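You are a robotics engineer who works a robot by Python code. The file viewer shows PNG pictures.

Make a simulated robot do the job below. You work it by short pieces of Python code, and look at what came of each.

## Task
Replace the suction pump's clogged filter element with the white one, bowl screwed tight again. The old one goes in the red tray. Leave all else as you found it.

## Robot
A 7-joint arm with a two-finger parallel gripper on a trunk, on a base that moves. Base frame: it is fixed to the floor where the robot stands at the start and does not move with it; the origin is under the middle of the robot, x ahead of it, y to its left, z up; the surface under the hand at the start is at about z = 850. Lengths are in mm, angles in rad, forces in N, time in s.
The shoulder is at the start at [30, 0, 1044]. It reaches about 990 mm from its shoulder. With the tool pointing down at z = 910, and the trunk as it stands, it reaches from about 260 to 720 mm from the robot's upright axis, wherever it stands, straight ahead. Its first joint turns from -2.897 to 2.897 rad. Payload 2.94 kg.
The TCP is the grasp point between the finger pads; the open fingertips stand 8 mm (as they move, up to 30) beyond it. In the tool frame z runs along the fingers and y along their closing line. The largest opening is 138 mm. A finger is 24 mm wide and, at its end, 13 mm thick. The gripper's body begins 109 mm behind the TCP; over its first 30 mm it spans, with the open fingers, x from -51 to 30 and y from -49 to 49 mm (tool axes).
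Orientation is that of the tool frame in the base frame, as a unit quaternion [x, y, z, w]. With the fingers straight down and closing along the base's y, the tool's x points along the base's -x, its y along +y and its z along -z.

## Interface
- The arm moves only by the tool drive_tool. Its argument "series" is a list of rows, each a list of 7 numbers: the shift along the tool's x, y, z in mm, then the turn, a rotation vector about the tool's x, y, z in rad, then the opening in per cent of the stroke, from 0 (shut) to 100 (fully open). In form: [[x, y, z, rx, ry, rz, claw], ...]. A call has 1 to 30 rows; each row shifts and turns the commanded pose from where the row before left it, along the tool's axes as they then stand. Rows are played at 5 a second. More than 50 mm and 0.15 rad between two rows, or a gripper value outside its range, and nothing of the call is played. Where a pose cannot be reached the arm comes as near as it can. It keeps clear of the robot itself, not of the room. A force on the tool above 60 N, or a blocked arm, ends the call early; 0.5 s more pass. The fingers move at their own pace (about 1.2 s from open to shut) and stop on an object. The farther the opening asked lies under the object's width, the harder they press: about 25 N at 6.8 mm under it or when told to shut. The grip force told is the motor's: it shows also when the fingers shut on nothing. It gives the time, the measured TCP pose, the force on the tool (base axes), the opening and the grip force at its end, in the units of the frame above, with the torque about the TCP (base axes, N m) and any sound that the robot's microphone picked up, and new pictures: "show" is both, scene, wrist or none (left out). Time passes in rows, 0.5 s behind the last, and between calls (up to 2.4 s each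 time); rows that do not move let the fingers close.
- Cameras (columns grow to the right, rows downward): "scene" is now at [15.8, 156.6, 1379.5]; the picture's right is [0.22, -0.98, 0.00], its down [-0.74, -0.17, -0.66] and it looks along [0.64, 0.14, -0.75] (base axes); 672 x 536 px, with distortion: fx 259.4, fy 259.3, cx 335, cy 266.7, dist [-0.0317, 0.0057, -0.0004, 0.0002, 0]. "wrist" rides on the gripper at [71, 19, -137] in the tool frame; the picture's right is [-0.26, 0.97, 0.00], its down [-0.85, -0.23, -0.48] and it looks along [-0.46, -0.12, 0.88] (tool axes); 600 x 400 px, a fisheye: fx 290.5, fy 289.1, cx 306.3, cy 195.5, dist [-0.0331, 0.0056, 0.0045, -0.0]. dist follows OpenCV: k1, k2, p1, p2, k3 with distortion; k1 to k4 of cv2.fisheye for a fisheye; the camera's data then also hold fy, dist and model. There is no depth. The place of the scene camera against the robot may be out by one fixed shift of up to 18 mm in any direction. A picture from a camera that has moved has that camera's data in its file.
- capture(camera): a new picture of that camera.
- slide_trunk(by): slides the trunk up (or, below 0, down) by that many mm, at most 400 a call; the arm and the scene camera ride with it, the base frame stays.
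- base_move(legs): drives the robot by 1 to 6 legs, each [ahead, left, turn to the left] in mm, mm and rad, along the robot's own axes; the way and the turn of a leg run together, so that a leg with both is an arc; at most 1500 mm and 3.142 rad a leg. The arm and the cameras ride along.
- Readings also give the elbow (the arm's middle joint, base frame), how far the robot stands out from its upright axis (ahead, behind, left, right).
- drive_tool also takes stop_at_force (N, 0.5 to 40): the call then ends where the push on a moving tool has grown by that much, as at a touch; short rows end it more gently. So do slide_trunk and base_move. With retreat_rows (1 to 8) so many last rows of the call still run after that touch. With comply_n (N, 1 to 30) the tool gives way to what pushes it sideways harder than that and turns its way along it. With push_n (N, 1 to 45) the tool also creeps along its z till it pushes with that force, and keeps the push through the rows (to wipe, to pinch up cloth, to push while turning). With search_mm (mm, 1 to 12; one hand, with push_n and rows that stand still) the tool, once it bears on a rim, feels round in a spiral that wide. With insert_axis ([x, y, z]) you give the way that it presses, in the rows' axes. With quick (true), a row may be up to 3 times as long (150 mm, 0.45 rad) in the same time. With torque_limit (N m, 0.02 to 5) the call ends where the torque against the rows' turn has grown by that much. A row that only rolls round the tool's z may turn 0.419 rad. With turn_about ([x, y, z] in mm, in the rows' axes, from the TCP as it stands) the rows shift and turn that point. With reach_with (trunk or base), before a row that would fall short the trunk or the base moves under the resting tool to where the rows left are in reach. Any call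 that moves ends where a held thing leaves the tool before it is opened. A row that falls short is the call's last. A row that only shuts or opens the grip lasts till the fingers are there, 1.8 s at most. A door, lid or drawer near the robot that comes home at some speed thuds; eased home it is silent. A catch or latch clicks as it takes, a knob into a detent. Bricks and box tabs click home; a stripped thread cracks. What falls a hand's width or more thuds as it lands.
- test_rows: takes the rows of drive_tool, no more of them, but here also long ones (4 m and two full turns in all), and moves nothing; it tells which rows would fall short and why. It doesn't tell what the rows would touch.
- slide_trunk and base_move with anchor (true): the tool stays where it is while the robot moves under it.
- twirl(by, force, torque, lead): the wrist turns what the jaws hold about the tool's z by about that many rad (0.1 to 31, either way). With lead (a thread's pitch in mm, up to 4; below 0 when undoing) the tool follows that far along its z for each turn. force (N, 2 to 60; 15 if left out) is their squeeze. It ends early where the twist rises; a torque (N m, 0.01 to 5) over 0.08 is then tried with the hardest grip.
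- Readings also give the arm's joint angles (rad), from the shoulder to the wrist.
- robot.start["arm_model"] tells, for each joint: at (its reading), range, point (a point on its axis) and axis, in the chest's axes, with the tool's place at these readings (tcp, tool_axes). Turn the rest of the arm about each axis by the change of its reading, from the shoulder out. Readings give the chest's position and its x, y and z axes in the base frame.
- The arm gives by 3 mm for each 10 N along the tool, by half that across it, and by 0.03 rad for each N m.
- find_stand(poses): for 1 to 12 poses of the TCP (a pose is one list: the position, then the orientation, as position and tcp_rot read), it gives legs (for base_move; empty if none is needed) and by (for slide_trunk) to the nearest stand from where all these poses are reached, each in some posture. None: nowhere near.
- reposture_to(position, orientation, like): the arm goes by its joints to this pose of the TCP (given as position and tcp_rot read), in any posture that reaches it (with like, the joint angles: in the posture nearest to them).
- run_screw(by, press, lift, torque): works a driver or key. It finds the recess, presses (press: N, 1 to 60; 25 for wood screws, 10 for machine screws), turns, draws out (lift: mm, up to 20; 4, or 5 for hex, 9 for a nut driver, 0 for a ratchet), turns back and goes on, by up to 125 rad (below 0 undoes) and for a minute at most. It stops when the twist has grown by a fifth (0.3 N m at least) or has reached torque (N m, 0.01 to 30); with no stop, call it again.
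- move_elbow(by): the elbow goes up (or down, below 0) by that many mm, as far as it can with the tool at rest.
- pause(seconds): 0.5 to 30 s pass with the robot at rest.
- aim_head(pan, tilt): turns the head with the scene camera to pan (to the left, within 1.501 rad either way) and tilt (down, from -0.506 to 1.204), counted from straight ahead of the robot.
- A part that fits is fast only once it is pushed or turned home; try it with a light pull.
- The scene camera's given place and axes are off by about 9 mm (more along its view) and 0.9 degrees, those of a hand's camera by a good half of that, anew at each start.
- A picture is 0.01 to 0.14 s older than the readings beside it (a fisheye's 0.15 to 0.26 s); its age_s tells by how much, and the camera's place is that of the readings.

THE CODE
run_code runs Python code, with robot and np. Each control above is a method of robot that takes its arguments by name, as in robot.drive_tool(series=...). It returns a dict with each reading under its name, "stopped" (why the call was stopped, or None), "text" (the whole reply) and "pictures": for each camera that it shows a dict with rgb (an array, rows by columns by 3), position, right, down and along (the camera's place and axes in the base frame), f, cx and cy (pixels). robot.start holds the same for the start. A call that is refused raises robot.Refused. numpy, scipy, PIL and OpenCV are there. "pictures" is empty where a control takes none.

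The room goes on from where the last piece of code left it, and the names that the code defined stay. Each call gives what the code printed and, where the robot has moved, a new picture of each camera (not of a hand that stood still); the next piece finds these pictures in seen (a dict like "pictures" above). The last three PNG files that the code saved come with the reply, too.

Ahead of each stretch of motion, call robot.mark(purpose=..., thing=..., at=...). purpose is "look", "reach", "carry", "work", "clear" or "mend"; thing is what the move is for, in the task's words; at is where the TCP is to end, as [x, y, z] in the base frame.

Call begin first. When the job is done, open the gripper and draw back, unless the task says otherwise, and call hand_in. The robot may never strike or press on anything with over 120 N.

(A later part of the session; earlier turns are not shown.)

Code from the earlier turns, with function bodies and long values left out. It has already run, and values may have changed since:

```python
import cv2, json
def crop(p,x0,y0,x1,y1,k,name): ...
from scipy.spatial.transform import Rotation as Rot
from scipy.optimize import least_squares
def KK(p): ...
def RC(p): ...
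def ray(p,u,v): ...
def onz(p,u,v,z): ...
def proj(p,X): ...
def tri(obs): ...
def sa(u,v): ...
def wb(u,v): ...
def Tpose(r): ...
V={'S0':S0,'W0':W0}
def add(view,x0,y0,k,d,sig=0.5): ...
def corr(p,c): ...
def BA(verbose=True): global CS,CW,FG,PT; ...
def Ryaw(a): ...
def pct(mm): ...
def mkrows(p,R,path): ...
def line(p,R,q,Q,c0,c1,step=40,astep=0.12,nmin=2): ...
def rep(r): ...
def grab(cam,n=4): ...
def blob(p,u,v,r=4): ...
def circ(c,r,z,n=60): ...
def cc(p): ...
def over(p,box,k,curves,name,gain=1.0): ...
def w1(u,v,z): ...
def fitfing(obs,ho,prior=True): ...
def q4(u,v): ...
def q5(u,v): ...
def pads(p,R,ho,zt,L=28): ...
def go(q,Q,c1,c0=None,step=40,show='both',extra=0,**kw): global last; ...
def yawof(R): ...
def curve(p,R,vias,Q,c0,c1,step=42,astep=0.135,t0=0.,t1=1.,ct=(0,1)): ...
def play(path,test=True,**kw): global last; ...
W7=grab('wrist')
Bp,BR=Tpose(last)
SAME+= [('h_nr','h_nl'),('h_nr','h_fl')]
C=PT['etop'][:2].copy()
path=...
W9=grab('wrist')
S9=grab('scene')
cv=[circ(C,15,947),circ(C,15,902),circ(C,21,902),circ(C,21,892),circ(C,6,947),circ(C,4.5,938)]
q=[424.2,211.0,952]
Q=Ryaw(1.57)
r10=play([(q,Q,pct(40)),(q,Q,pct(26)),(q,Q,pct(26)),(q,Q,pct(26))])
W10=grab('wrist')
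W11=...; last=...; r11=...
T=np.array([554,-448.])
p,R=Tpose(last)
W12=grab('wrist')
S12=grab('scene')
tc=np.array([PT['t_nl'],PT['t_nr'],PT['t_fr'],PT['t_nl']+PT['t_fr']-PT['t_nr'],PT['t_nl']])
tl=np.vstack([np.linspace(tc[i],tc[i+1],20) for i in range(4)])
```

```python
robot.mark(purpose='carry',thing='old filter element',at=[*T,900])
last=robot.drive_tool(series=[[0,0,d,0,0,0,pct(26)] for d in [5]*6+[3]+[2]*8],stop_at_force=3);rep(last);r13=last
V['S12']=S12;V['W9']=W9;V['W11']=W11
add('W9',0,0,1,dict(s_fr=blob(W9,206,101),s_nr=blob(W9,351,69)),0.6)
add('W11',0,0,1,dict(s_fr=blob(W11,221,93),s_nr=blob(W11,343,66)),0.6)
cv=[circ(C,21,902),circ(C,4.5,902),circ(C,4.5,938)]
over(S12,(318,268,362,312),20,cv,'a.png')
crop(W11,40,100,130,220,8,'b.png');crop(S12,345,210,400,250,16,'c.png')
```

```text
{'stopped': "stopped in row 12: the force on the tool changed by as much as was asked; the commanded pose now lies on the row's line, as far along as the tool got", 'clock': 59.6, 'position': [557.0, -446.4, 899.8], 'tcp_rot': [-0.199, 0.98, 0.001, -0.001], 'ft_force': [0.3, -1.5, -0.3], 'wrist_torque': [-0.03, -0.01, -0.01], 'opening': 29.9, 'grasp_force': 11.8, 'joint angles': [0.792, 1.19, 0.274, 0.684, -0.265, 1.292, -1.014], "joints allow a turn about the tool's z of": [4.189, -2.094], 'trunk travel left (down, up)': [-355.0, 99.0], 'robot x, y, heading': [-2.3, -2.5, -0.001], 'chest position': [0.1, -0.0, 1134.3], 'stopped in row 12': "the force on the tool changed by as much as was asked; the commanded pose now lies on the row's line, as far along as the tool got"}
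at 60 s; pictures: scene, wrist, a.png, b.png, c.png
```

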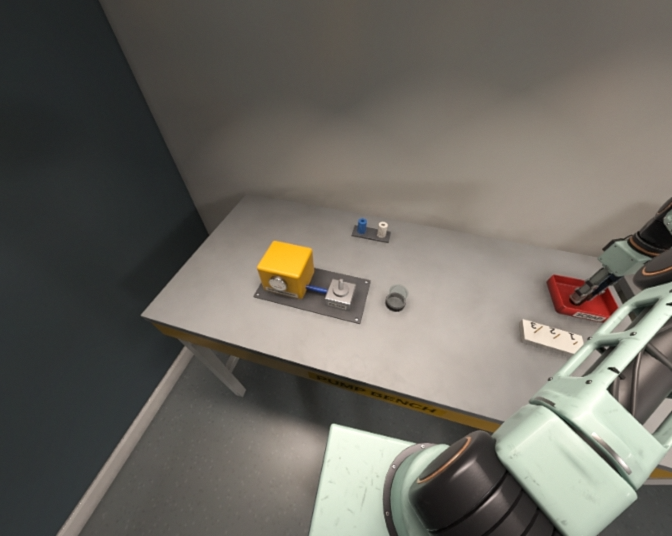

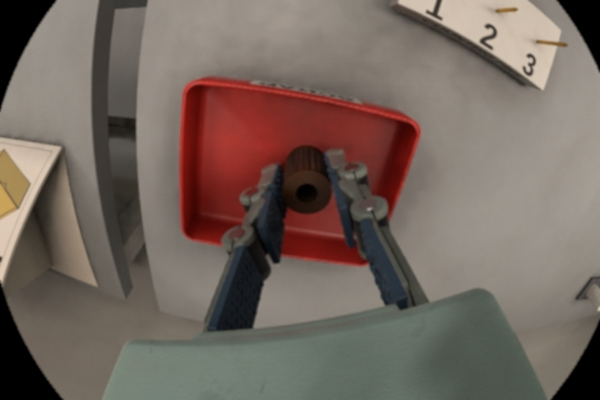

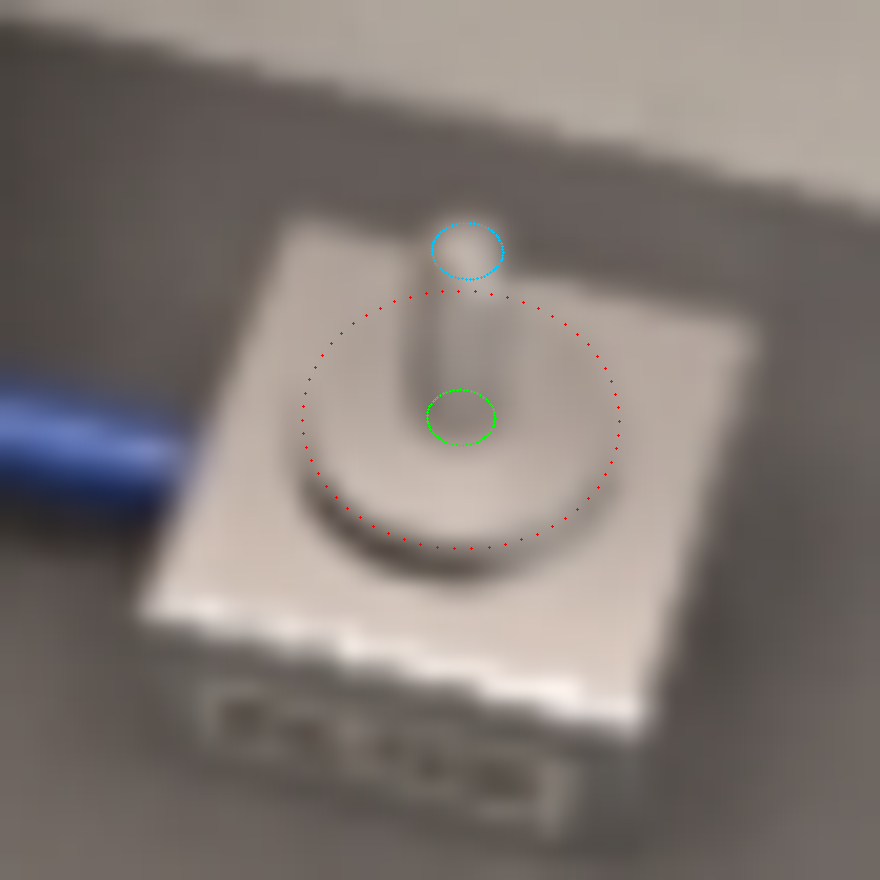

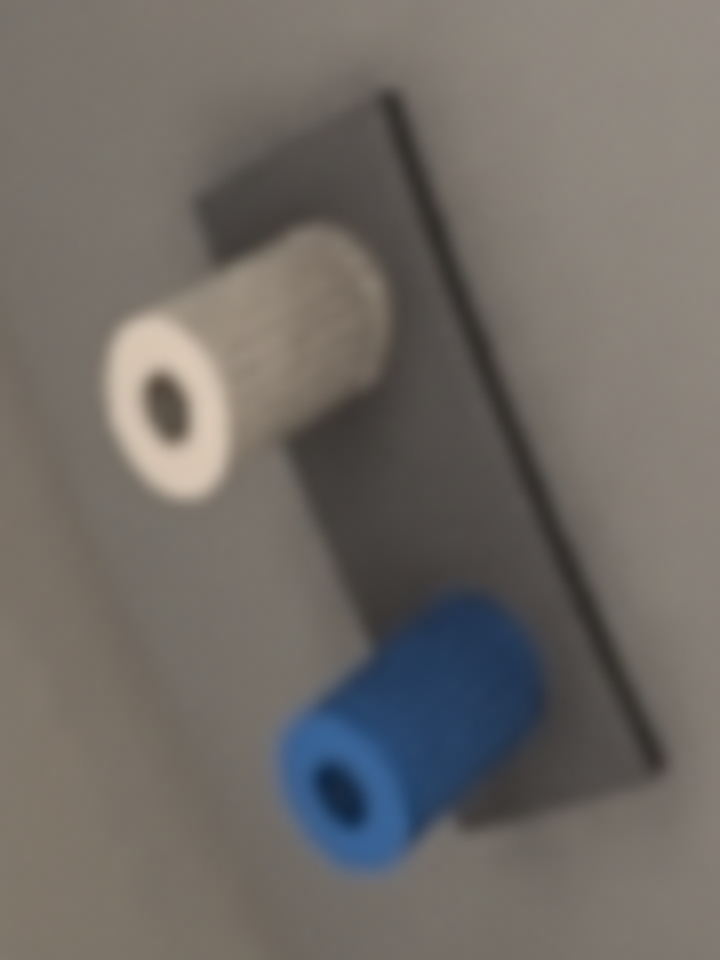

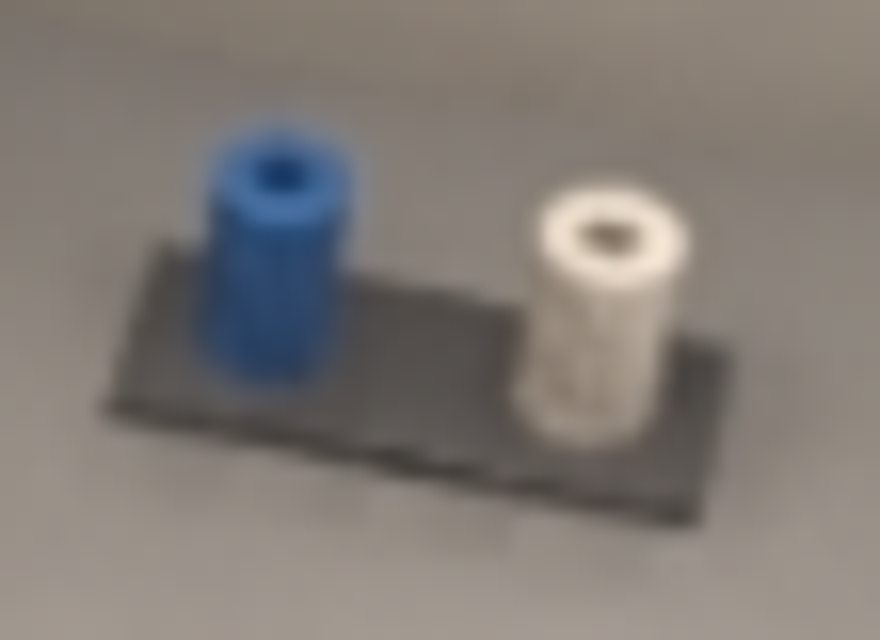

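```python
add('W11',40,100,8,dict(wtop=(167,407),btop=(342,793)),0.5)
add('S12',345,210,16,dict(wtop=(611,236),btop=(282,174)),0.4)
BA(False);print(PT['wtop'],PT['btop'],PT['etop'],CW)
E=PT['wtop'][:2].copy()
robot.mark(purpose='clear',thing='old filter element',at=[557,-446,900])
last=robot.drive_tool(series=[[0,0,0,0,0,0,pct(48)]]);rep(last)
robot.mark(purpose='reach',thing='white filter element',at=[*E,942])
p,R=Tpose(last)
path=curve(p,R,[[*p[:2],930],[*p[:2],975],[600,-250,975],[700,125,975],[*E,942]],Ryaw(1.4),pct(48),pct(56),step=44,t0=.1,t1=.95)
r14=play(path)
W14=grab('wrist');S14=grab('scene')
over(W14,(225,80,395,250),6,[circ(E,15,897),circ(E,15,852),circ(E,6,897)],'a.png');crop(S14,520,250,650,360,7,'b.png')
```

```text
[714.1401 124.8219 899.1365] [718.4513 194.6875 899.4436] [423.7764 211.1906 946.8676] [ -1.8135  -0.9343 -13.6108  -0.006    0.0133   0.0001]
{'stopped': None, 'clock': 60.4, 'position': [557.0, -446.4, 899.8], 'tcp_rot': [-0.199, 0.98, 0.001, -0.001], 'ft_force': [0.0, -0.2, 0.1], 'mean force': [0.09, 0.17, 0.11], 'wrist_torque': [-0.02, 0.01, 0.02], 'opening': 48.5, 'grasp_force': 0.0, 'joint angles': [0.792, 1.19, 0.274, 0.684, -0.265, 1.292, -1.014], "joints allow a turn about the tool's z of": [4.189, -2.094], 'trunk travel left (down, up)': [-355.0, 99.0], 'robot x, y, heading': [-2.3, -2.5, -0.001], 'chest position': [0.1, -0.0, 1134.3]}
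{'stopped': None, 'clock': 65.1, 'position': [713.1, 123.4, 941.5], 'tcp_rot': [-0.647, 0.763, -0.002, 0.0], 'ft_force': [-0.7, -0.6, -0.3], 'wrist_torque': [0.0, -0.02, -0.01], 'opening': 54.4, 'grasp_force': 0.1, 'joint angles': [-0.047, 1.185, 0.464, 0.611, -0.436, 1.401, -1.094], "joints allow a turn about the tool's z of": [4.189, -1.92], 'trunk travel left (down, up)': [-355.0, 99.0], 'robot x, y, heading': [-2.3, -2.5, -0.001], 'chest position': [0.1, -0.0, 1134.0]}
at 65 s; pictures: scene, wrist, a.png, b.png
```

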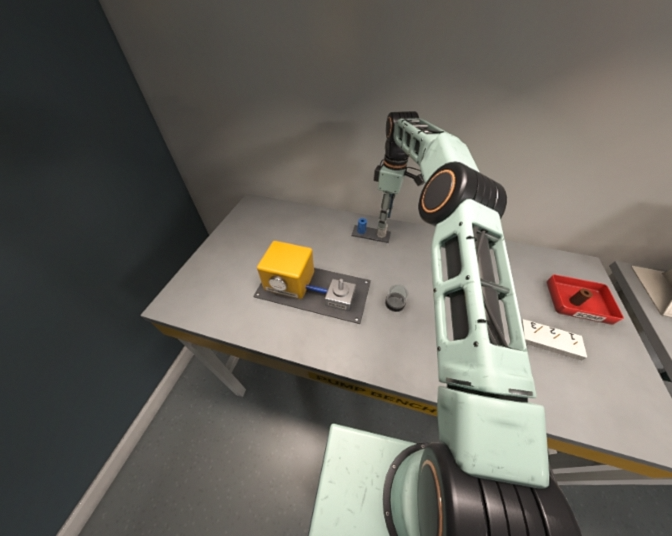

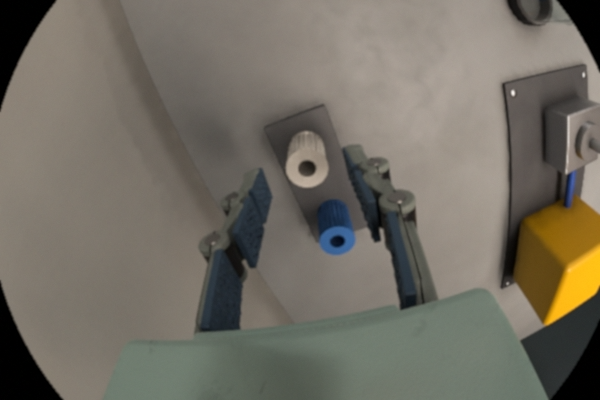

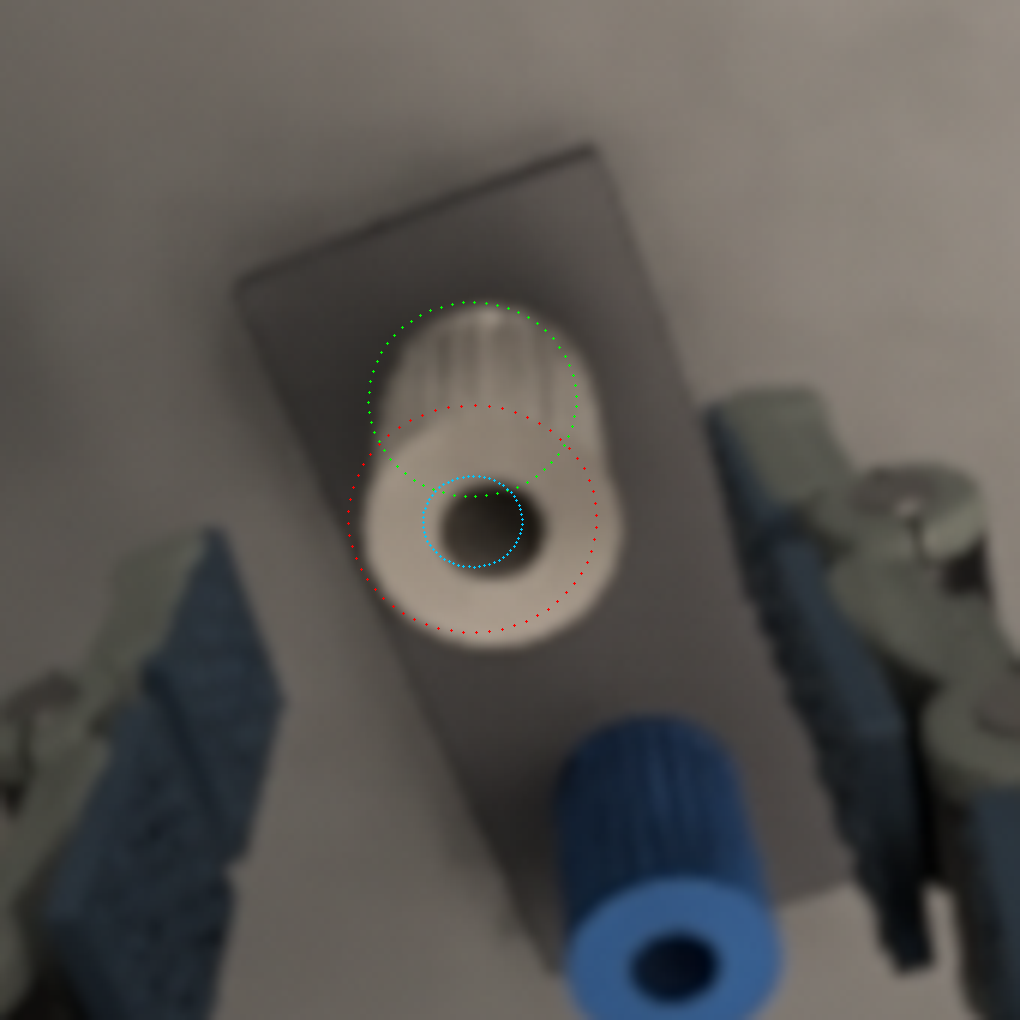

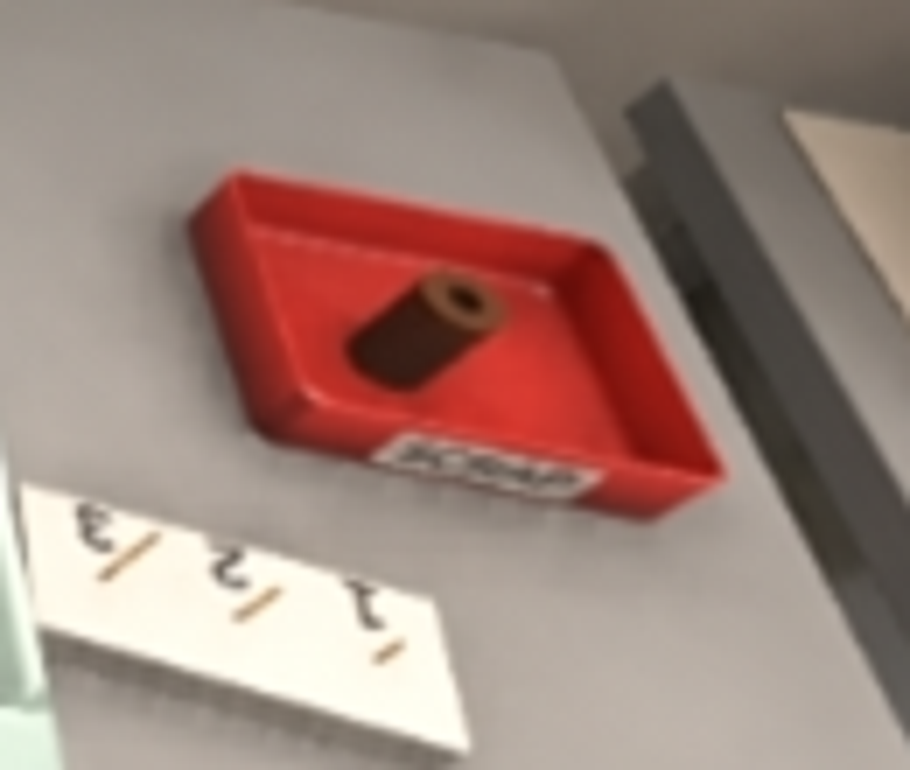

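```python
V['W14']=W14
add('W14',225,80,6,dict(wtop=(493,531),btop=(674,967)),0.35)
add('W14',225,80,6,dict(h_nr=(597,152),h_fr=(235,288)),0.8)
add('W14',0,0,1,dict(s_fr=blob(W14,513,92)),0.6)
BA(False);print(PT['wtop'],PT['btop'],PT['etop'],CW)
E=PT['wtop'][:2].copy();zg=PT['wtop'][2]+4
robot.mark(purpose='reach',thing='white filter element',at=[*E,zg])
r15=go([*E,zg],Ryaw(1.4),pct(44),pct(54),step=16)
W15=grab('wrist')
p,R=Tpose(last)
def tcirc(r,z,rd,c=(0,0)):
    p,R=Tpose(r);return p+circ(c,rd,z)@R.T
over(W15,(225,100,395,270),6,[tcirc(last,p[2]-PT['wtop'][2],15),tcirc(last,p[2]-PT['wtop'][2]+45,15),tcirc(last,p[2]-PT['wtop'][2],6)],'a.png')
over(W11,(225,100,395,270),6,[tcirc(r11,4,15),tcirc(r11,49,15),tcirc(r11,4,6)],'b.png')
```

```text
[712.0597 125.4784 900.1977] [716.0897 195.0494 900.7007] [423.642  211.1342 946.8478] [ -2.2421  -0.6622 -13.0963  -0.0048   0.0151  -0.0019]
{'stopped': None, 'clock': 66.4, 'position': [710.7, 125.4, 904.4], 'tcp_rot': [-0.642, 0.766, -0.002, 0.001], 'ft_force': [0.4, -0.3, 0.2], 'wrist_torque': [0.02, 0.03, -0.01], 'opening': 45.0, 'grasp_force': 0.1, 'joint angles': [-0.042, 1.215, 0.452, 0.663, -0.438, 1.325, -1.072], "joints allow a turn about the tool's z of": [4.363, -1.92], 'trunk travel left (down, up)': [-355.0, 99.0], 'robot x, y, heading': [-2.3, -2.5, -0.001], 'chest position': [0.1, -0.1, 1134.1]}
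at 66 s; pictures: scene, wrist, a.png, b.png
```

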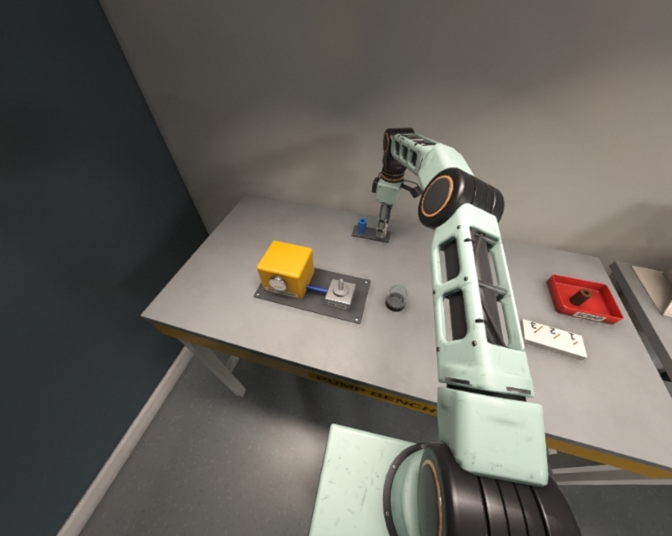

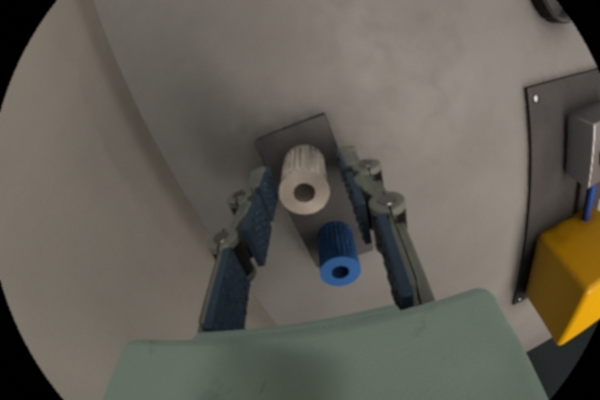

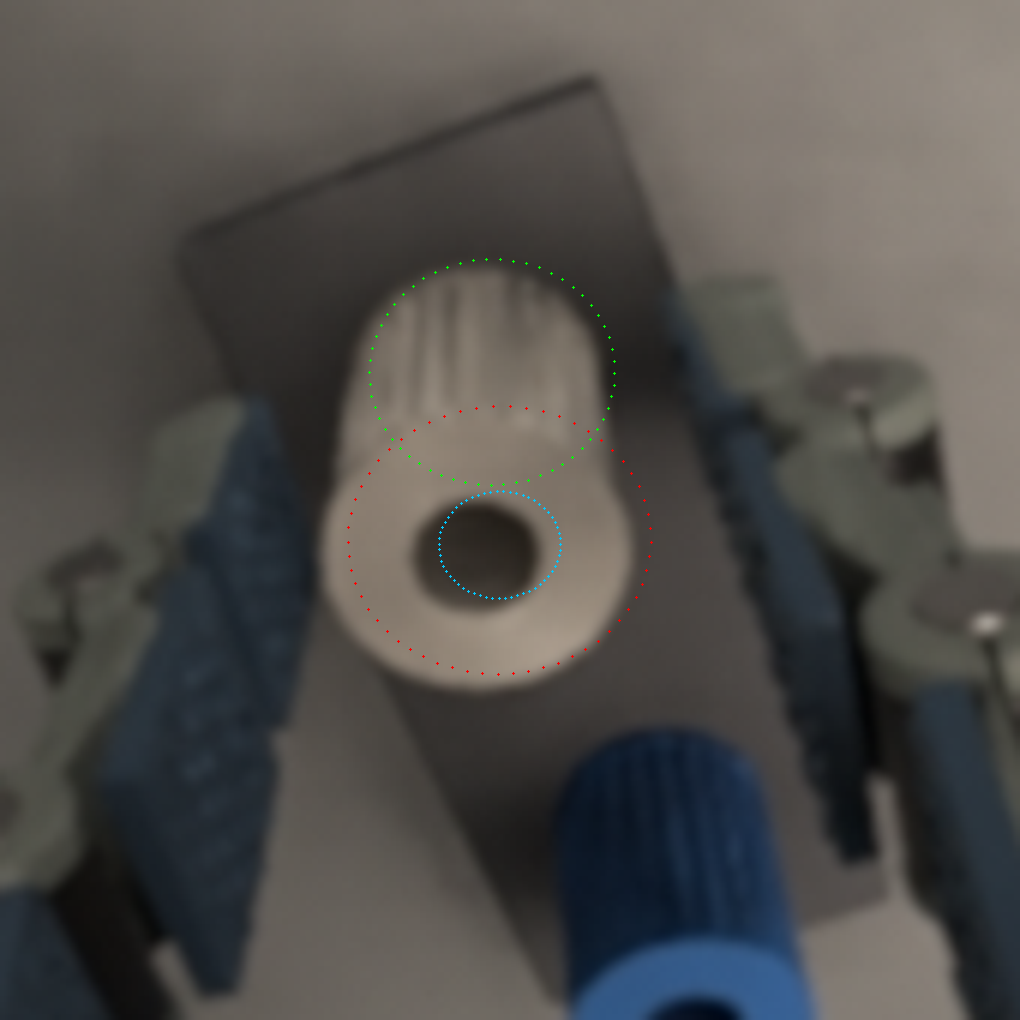

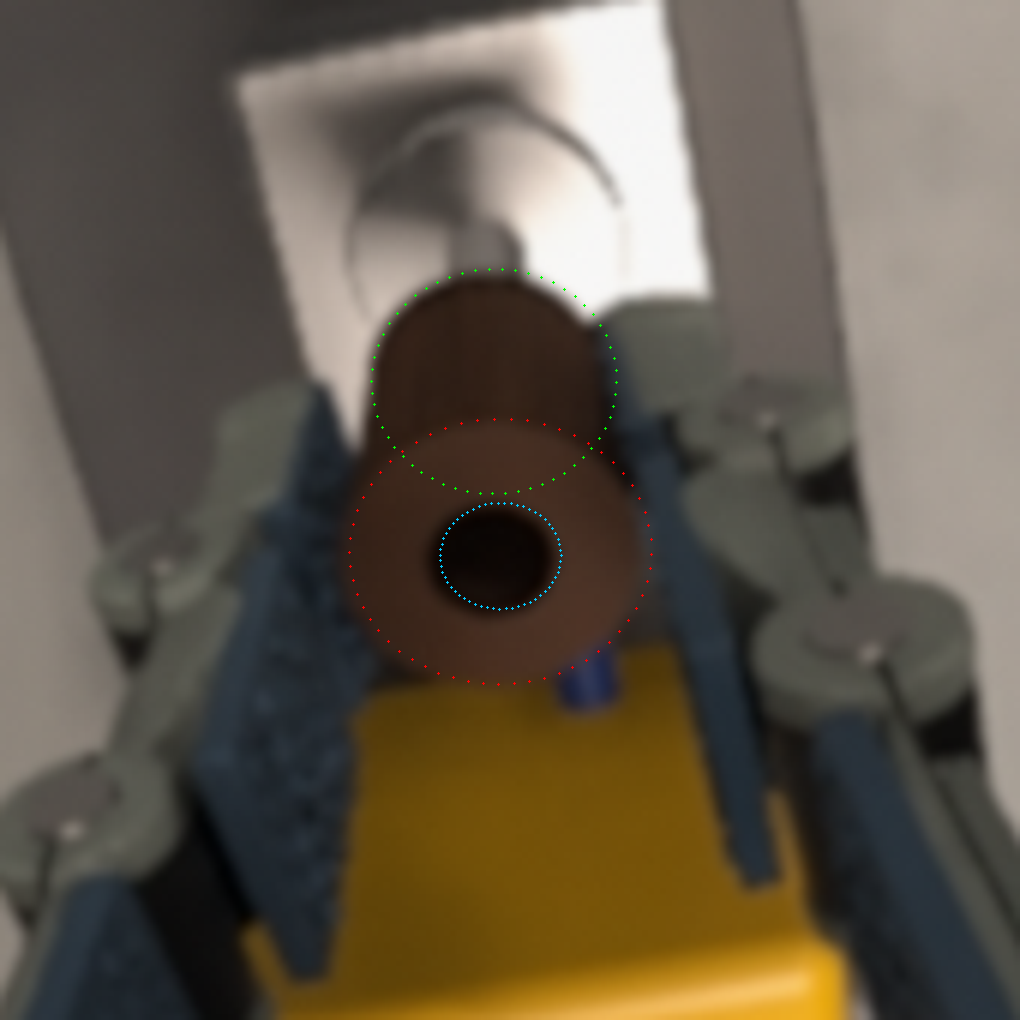

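```python
robot.mark(purpose='reach',thing='white filter element',at=[712,125.4,904])
g=pct(25.5)
last=robot.drive_tool(series=[[0.3,-1.3,0,0,0,0,pct(38)],[0,0,0,0,0,0,g],[0,0,0,0,0,0,g]]);rep(last);r16=last
if last['grasp_force']>6:
    robot.mark(purpose='carry',thing='white filter element',at=[712,125.4,944])
    last=robot.drive_tool(series=[[0,0,-d,0,0,0,g] for d in [3,7,10,12,8]]);rep(last)
W17=grab('wrist');r17=last
over(W17,(225,100,395,270),6,[tcirc(last,4,15),tcirc(last,49,15),tcirc(last,4,6)],'a.png')
```

```text
{'stopped': None, 'clock': 67.5, 'position': [712.2, 124.6, 905.1], 'tcp_rot': [-0.643, 0.766, -0.001, 0.0], 'ft_force': [-0.2, 0.2, -0.5], 'mean force': [0.16, -0.26, -0.06], 'wrist_torque': [-0.01, 0.01, -0.01], 'opening': 29.6, 'grasp_force': 11.6, 'joint angles': [-0.047, 1.223, 0.452, 0.641, -0.438, 1.335, -1.077], "joints allow a turn about the tool's z of": [4.363, -1.92], 'trunk travel left (down, up)': [-355.0, 99.0], 'robot x, y, heading': [-2.3, -2.5, -0.001], 'chest position': [0.1, -0.1, 1134.0]}
{'stopped': None, 'clock': 69.0, 'position': [712.4, 127.2, 944.8], 'tcp_rot': [-0.642, 0.766, -0.001, 0.0], 'ft_force': [0.1, -0.6, 0.5], 'wrist_torque': [0.01, 0.0, 0.0], 'opening': 29.6, 'grasp_force': 12.6, 'joint angles': [-0.056, 1.185, 0.456, 0.595, -0.426, 1.415, -1.087], "joints allow a turn about the tool's z of": [4.189, -1.92], 'trunk travel left (down, up)': [-355.0, 99.0], 'robot x, y, heading': [-2.3, -2.5, -0.001], 'chest position': [0.1, -0.1, 1134.0]}
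at 69 s; pictures: scene, wrist, a.png
```

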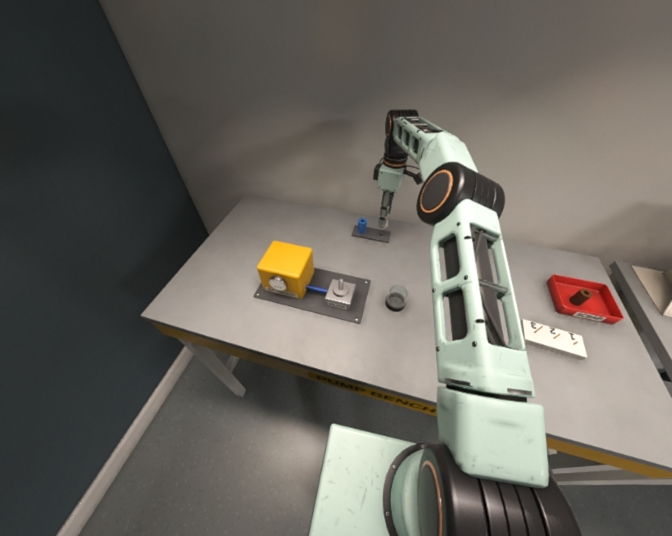

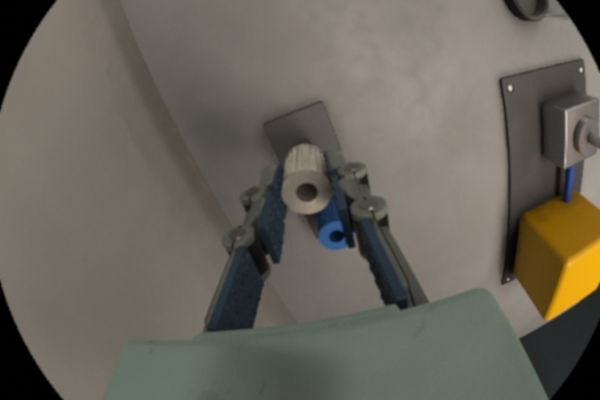

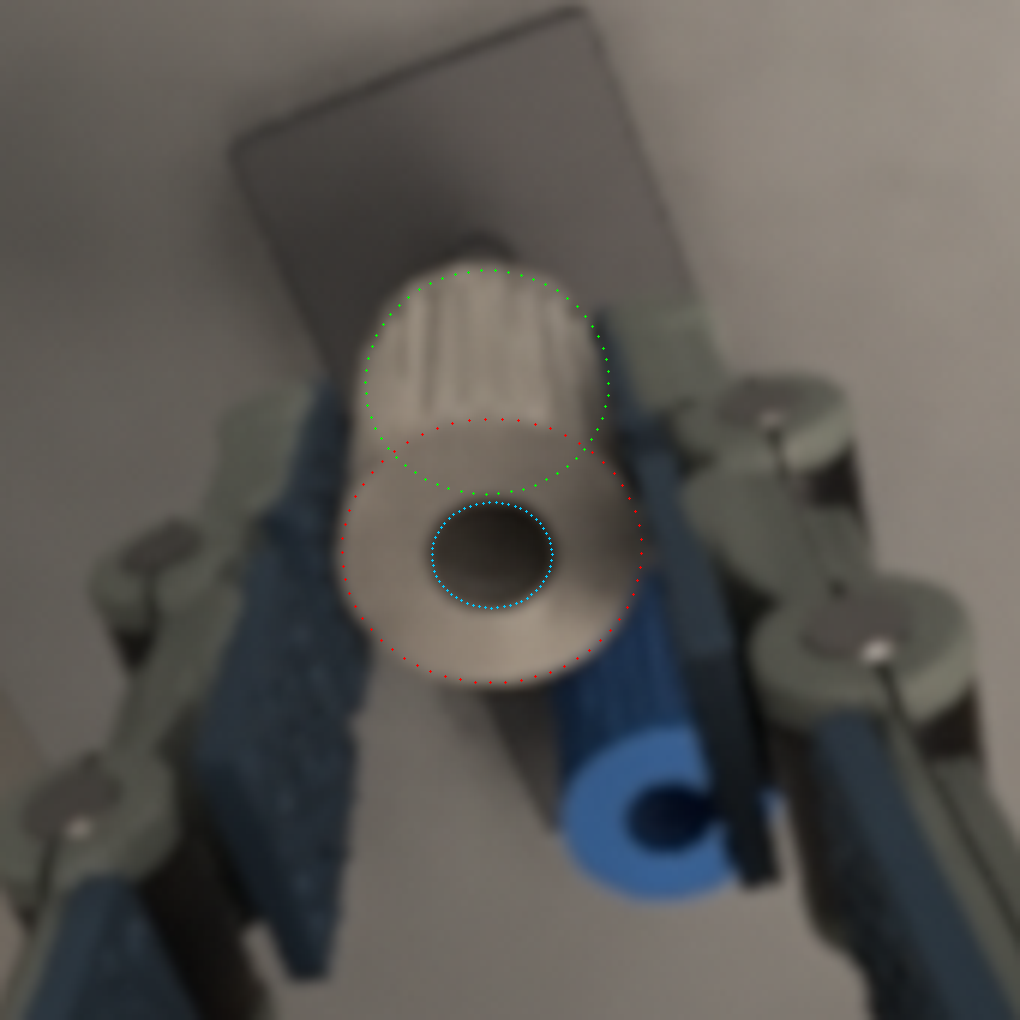

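```python
S17=grab('scene')
over(S17,(355,205,405,250),18,[circ(E,5,855,20),circ(E,5,875,20),tcirc(last,49,15)],'a.png',1.3)
```

```text
at 69 s; pictures: a.png
```

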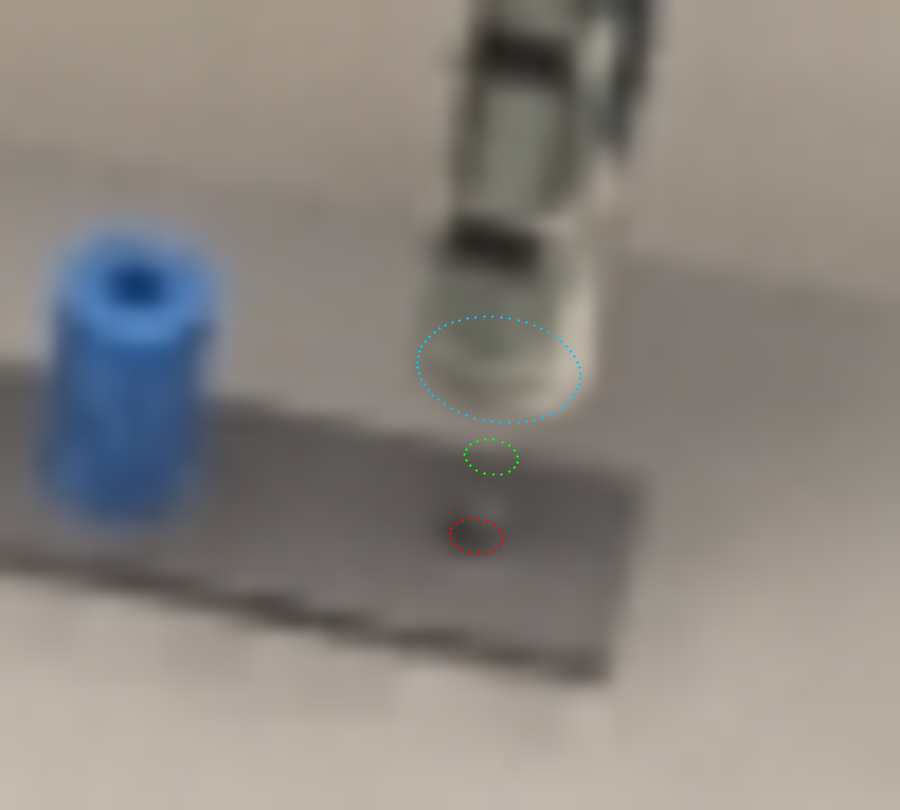

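```python
C=np.array([423.8,211.3])
robot.mark(purpose='carry',thing='white filter element',at=[*C,997])
p,R=Tpose(last)
r18=play(curve(p,R,[[660,135,1000],[440,205,1018],[*C,997]],Ryaw(1.57),g,g,step=34))
W18=grab('wrist');S18=grab('scene')
cv=[circ(C,21.5,902),circ(C,21.5,892),circ(C,5,902,24),tcirc(last,49,15)]
over(W18,(245,85,375,215),8,cv,'a.png');crop(W18,245,85,375,215,8,'b.png');over(S18,(318,258,362,312),16,cv,'c.png')
```

```text
{'stopped': None, 'clock': 71.8, 'position': [424.2, 210.7, 996.7], 'tcp_rot': [-0.707, 0.707, 0.002, -0.001], 'ft_force': [-0.3, 0.3, -1.0], 'wrist_torque': [-0.02, 0.01, 0.02], 'opening': 29.6, 'grasp_force': 12.4, 'joint angles': [0.051, 0.415, 0.66, 1.901, -0.309, 0.934, -0.815], "joints allow a turn about the tool's z of": [4.189, -2.793], 'trunk travel left (down, up)': [-355.0, 99.0], 'robot x, y, heading': [-2.3, -2.5, -0.001], 'chest position': [0.1, 0.1, 1134.4]}
at 72 s; pictures: scene, wrist, a.png, b.png, c.png
```

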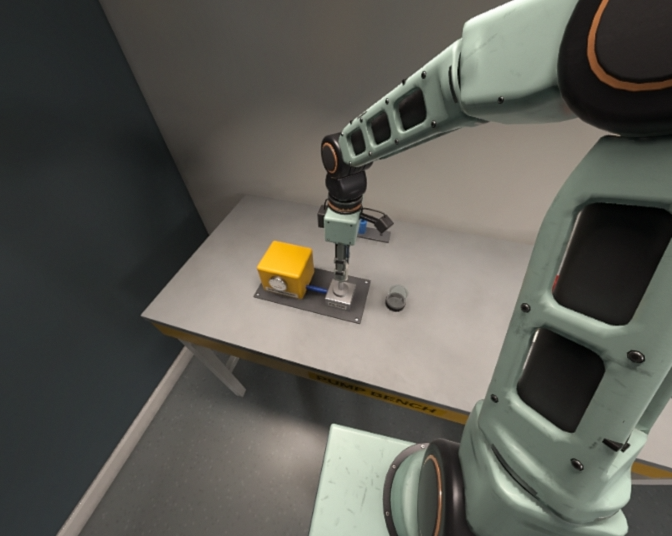

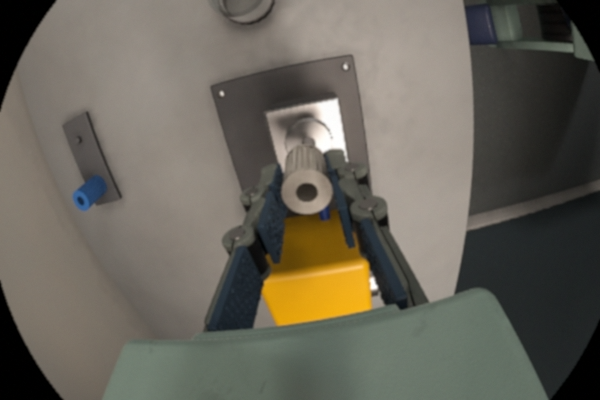

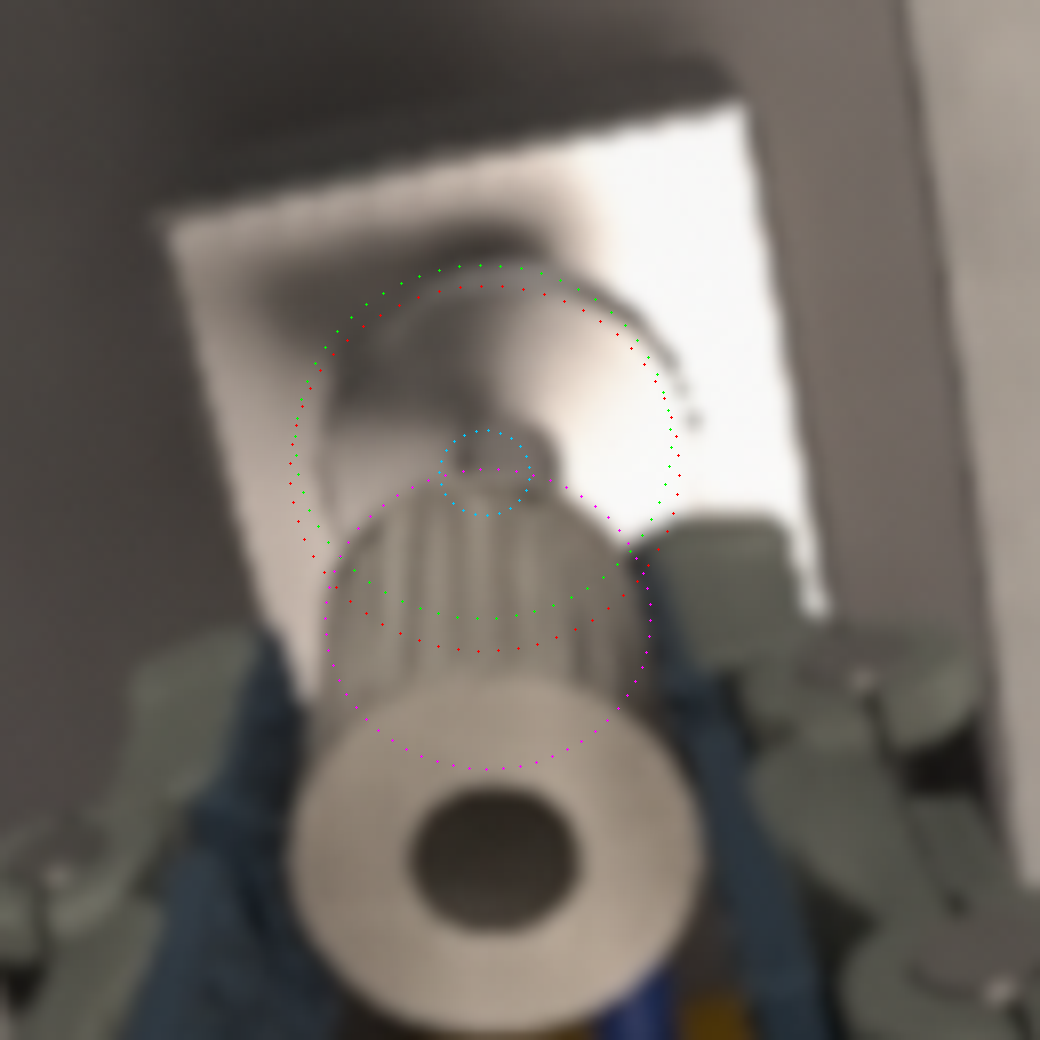

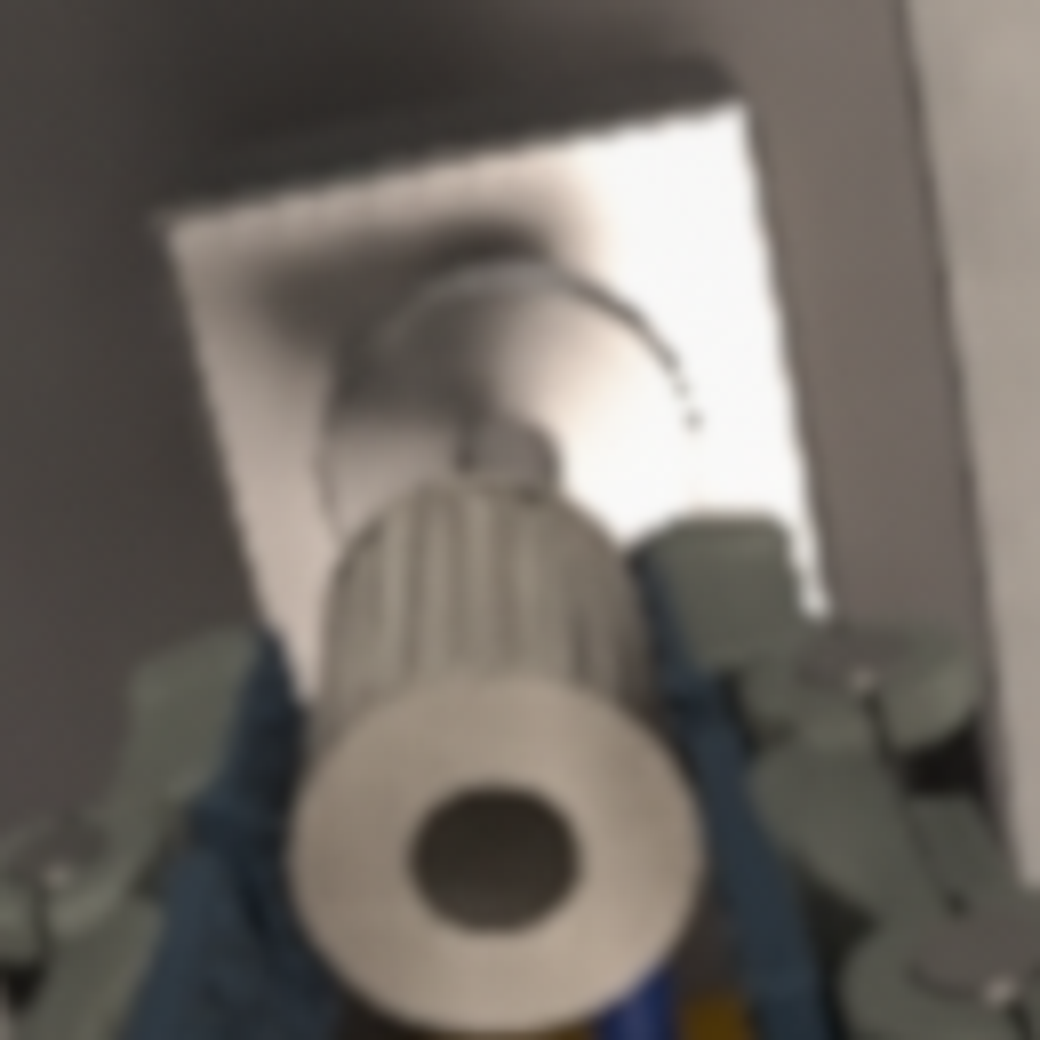

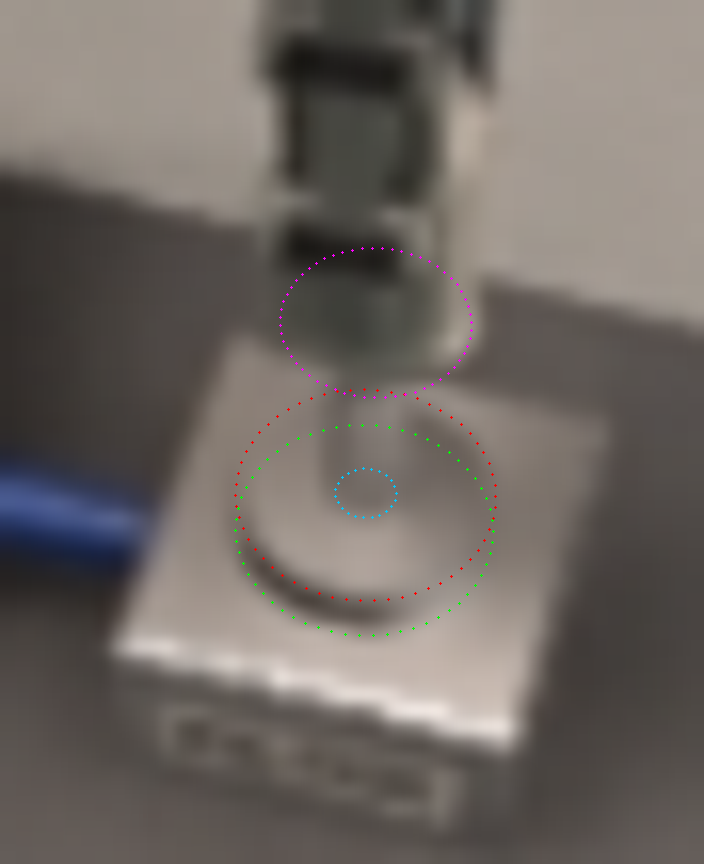

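```python
def locate(P,r,obs,targets):
    c0=cc(P);p,R=Tpose(r);M=R.T@RC(c0);t=R.T@(c0['position']-p)
    def cam(x):
        R2=Rot.from_rotvec(x[3:]).as_matrix()@R;p2=p+x[:3];q=dict(P);q['position']=p2+R2@t;q['right'],q['down'],q['along']=(R2@M).T;return q,p2,R2
    def f(x):
        q=cam(x)[0]
        return np.r_[np.concatenate([(proj(q,X)[0]-uv)/sg for X,uv,sg in obs]),x/[1.5,1.5,1,.005,.005,.005]]
    o=least_squares(f,np.zeros(6),x_scale=[1,1,1,.003,.003,.003]);q,p2,R2=cam(o.x)
    print('dx',o.x.round(4),'res',o.fun[:-6].round(1))
    for X in targets: print('  in tool',(R2.T@(np.array(X)-p2)).round(2))
    return q,p2,R2
def uv(x0,y0,k,u,v): return np.array([x0+(u+.5)/k-.5,y0+(v+.5)/k-.5])
tg=[[*C,938],[*C,902]]
def scr(P): 
    out=[]
    for n in('s_fr','s_nr'):
        u=proj(cc(P),PT[n])[0];u=blob(P,*u,r=6);out.append((PT[n],np.array(blob(P,*u)),.5))
    return out
locate(W10,r10,scr(W10)+[(PT['b_fr'],uv(225,100,6,170,160),.8),(PT['b_nr'],uv(225,100,6,700,50),.6)],tg)
locate(W11,r11,scr(W11)+[(PT['b_fr'],uv(225,100,6,233,80),.8),(PT['btop'],uv(40,100,8,342,793),.8),([*C,902],uv(225,100,6,487,254),.6)],tg)
locate(W18,r18,scr(W18)+[(PT['b_fr'],uv(245,85,8,160,224),.8),(PT['b_nr'],uv(245,85,8,745,100),.6),(PT['btop'],np.array([80.5,200.5]),1),([*C,902],uv(245,85,8,508,465),.6)],tg);
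```

```text
dx [ 1.3154 -0.4044 -0.158  -0.0028  0.0002 -0.0004] res [ 0.1 -0.4 -0.2 -1.   0.6 -0.1 -0.6  1.3]
  in tool [ 0.25  0.23 12.24]
  in tool [ 0.4   0.28 48.24]
dx [ 0.0956  0.4525  0.0549  0.0002 -0.0004 -0.0004] res [ 0.4 -0.1 -0.5 -0.3  0.  -0.4 -0.2 -0.1  0.2  0.8]
  in tool [-1.36 -0.58 66.77]
  in tool [ -1.15  -0.46 102.77]
dx [ 2.4835  0.0168  0.544  -0.0026 -0.0048 -0.003 ] res [-0.1 -0.4  0.1 -1.   0.3 -0.3 -1.1  1.6 -0.9 -0.1  0.6  0.3]
  in tool [-0.64  2.92 59.24]
  in tool [-0.68  2.94 95.24]
at 72 s; pictures: none, as the robot has not moved
```

```python
robot.mark(purpose='carry',thing='white filter element',at=[*C,951])
last=robot.drive_tool(series=[[-0.5,1.6,3,0,0,0,g],[-0.3,1.0,3,0,0,0,g]]);rep(last);r19=last
W19=grab('wrist')
def track(Pa,Pb,u,h=9,sr=12):
    a=cv2.cvtColor(Pa['rgb'].astype(np.uint8),cv2.COLOR_RGB2GRAY);b=cv2.cvtColor(Pb['rgb'].astype(np.uint8),cv2.COLOR_RGB2GRAY)
    n,st,_=cv2.calcOpticalFlowPyrLK(a,b,np.array([[u]],np.float32),None,winSize=(2*h+1,2*h+1),maxLevel=1);return n[0,0].astype(float)
o18=[(PT['b_fr'],uv(245,85,8,160,224),.8),(PT['b_nr'],uv(245,85,8,745,100),.6),(PT['btop'],np.array([80.5,200.5]),1)]
q,_,_=locate(W19,r19,scr(W19)+[(X,track(W18,W19,u),sg) for X,u,sg in o18],tg)
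over(W19,(245,85,375,215),8,[tcirc(last,89,21.5),tcirc(last,89,5.3),tcirc(last,49,15)],'a.png')
```

```text
{'stopped': None, 'clock': 72.7, 'position': [422.0, 210.9, 990.5], 'tcp_rot': [-0.707, 0.707, 0.002, -0.001], 'ft_force': [0.1, 0.4, 0.4], 'wrist_torque': [-0.01, -0.03, 0.02], 'opening': 29.6, 'grasp_force': 12.0, 'joint angles': [0.047, 0.421, 0.656, 1.915, -0.314, 0.915, -0.806], "joints allow a turn about the tool's z of": [4.189, -2.793], 'trunk travel left (down, up)': [-355.0, 99.0], 'robot x, y, heading': [-2.3, -2.5, -0.001], 'chest position': [0.0, -0.0, 1134.4]}
dx [ 0.4243 -0.5604 -0.4343 -0.0016  0.0008 -0.0027] res [ 0.6 -0.3 -0.1 -0.9  0.8 -0.4 -1.   1.4 -0.4 -0.1]
  in tool [-0.98 -1.63 52.06]
  in tool [-0.98 -1.82 88.06]
at 73 s; pictures: scene, wrist, a.png
```

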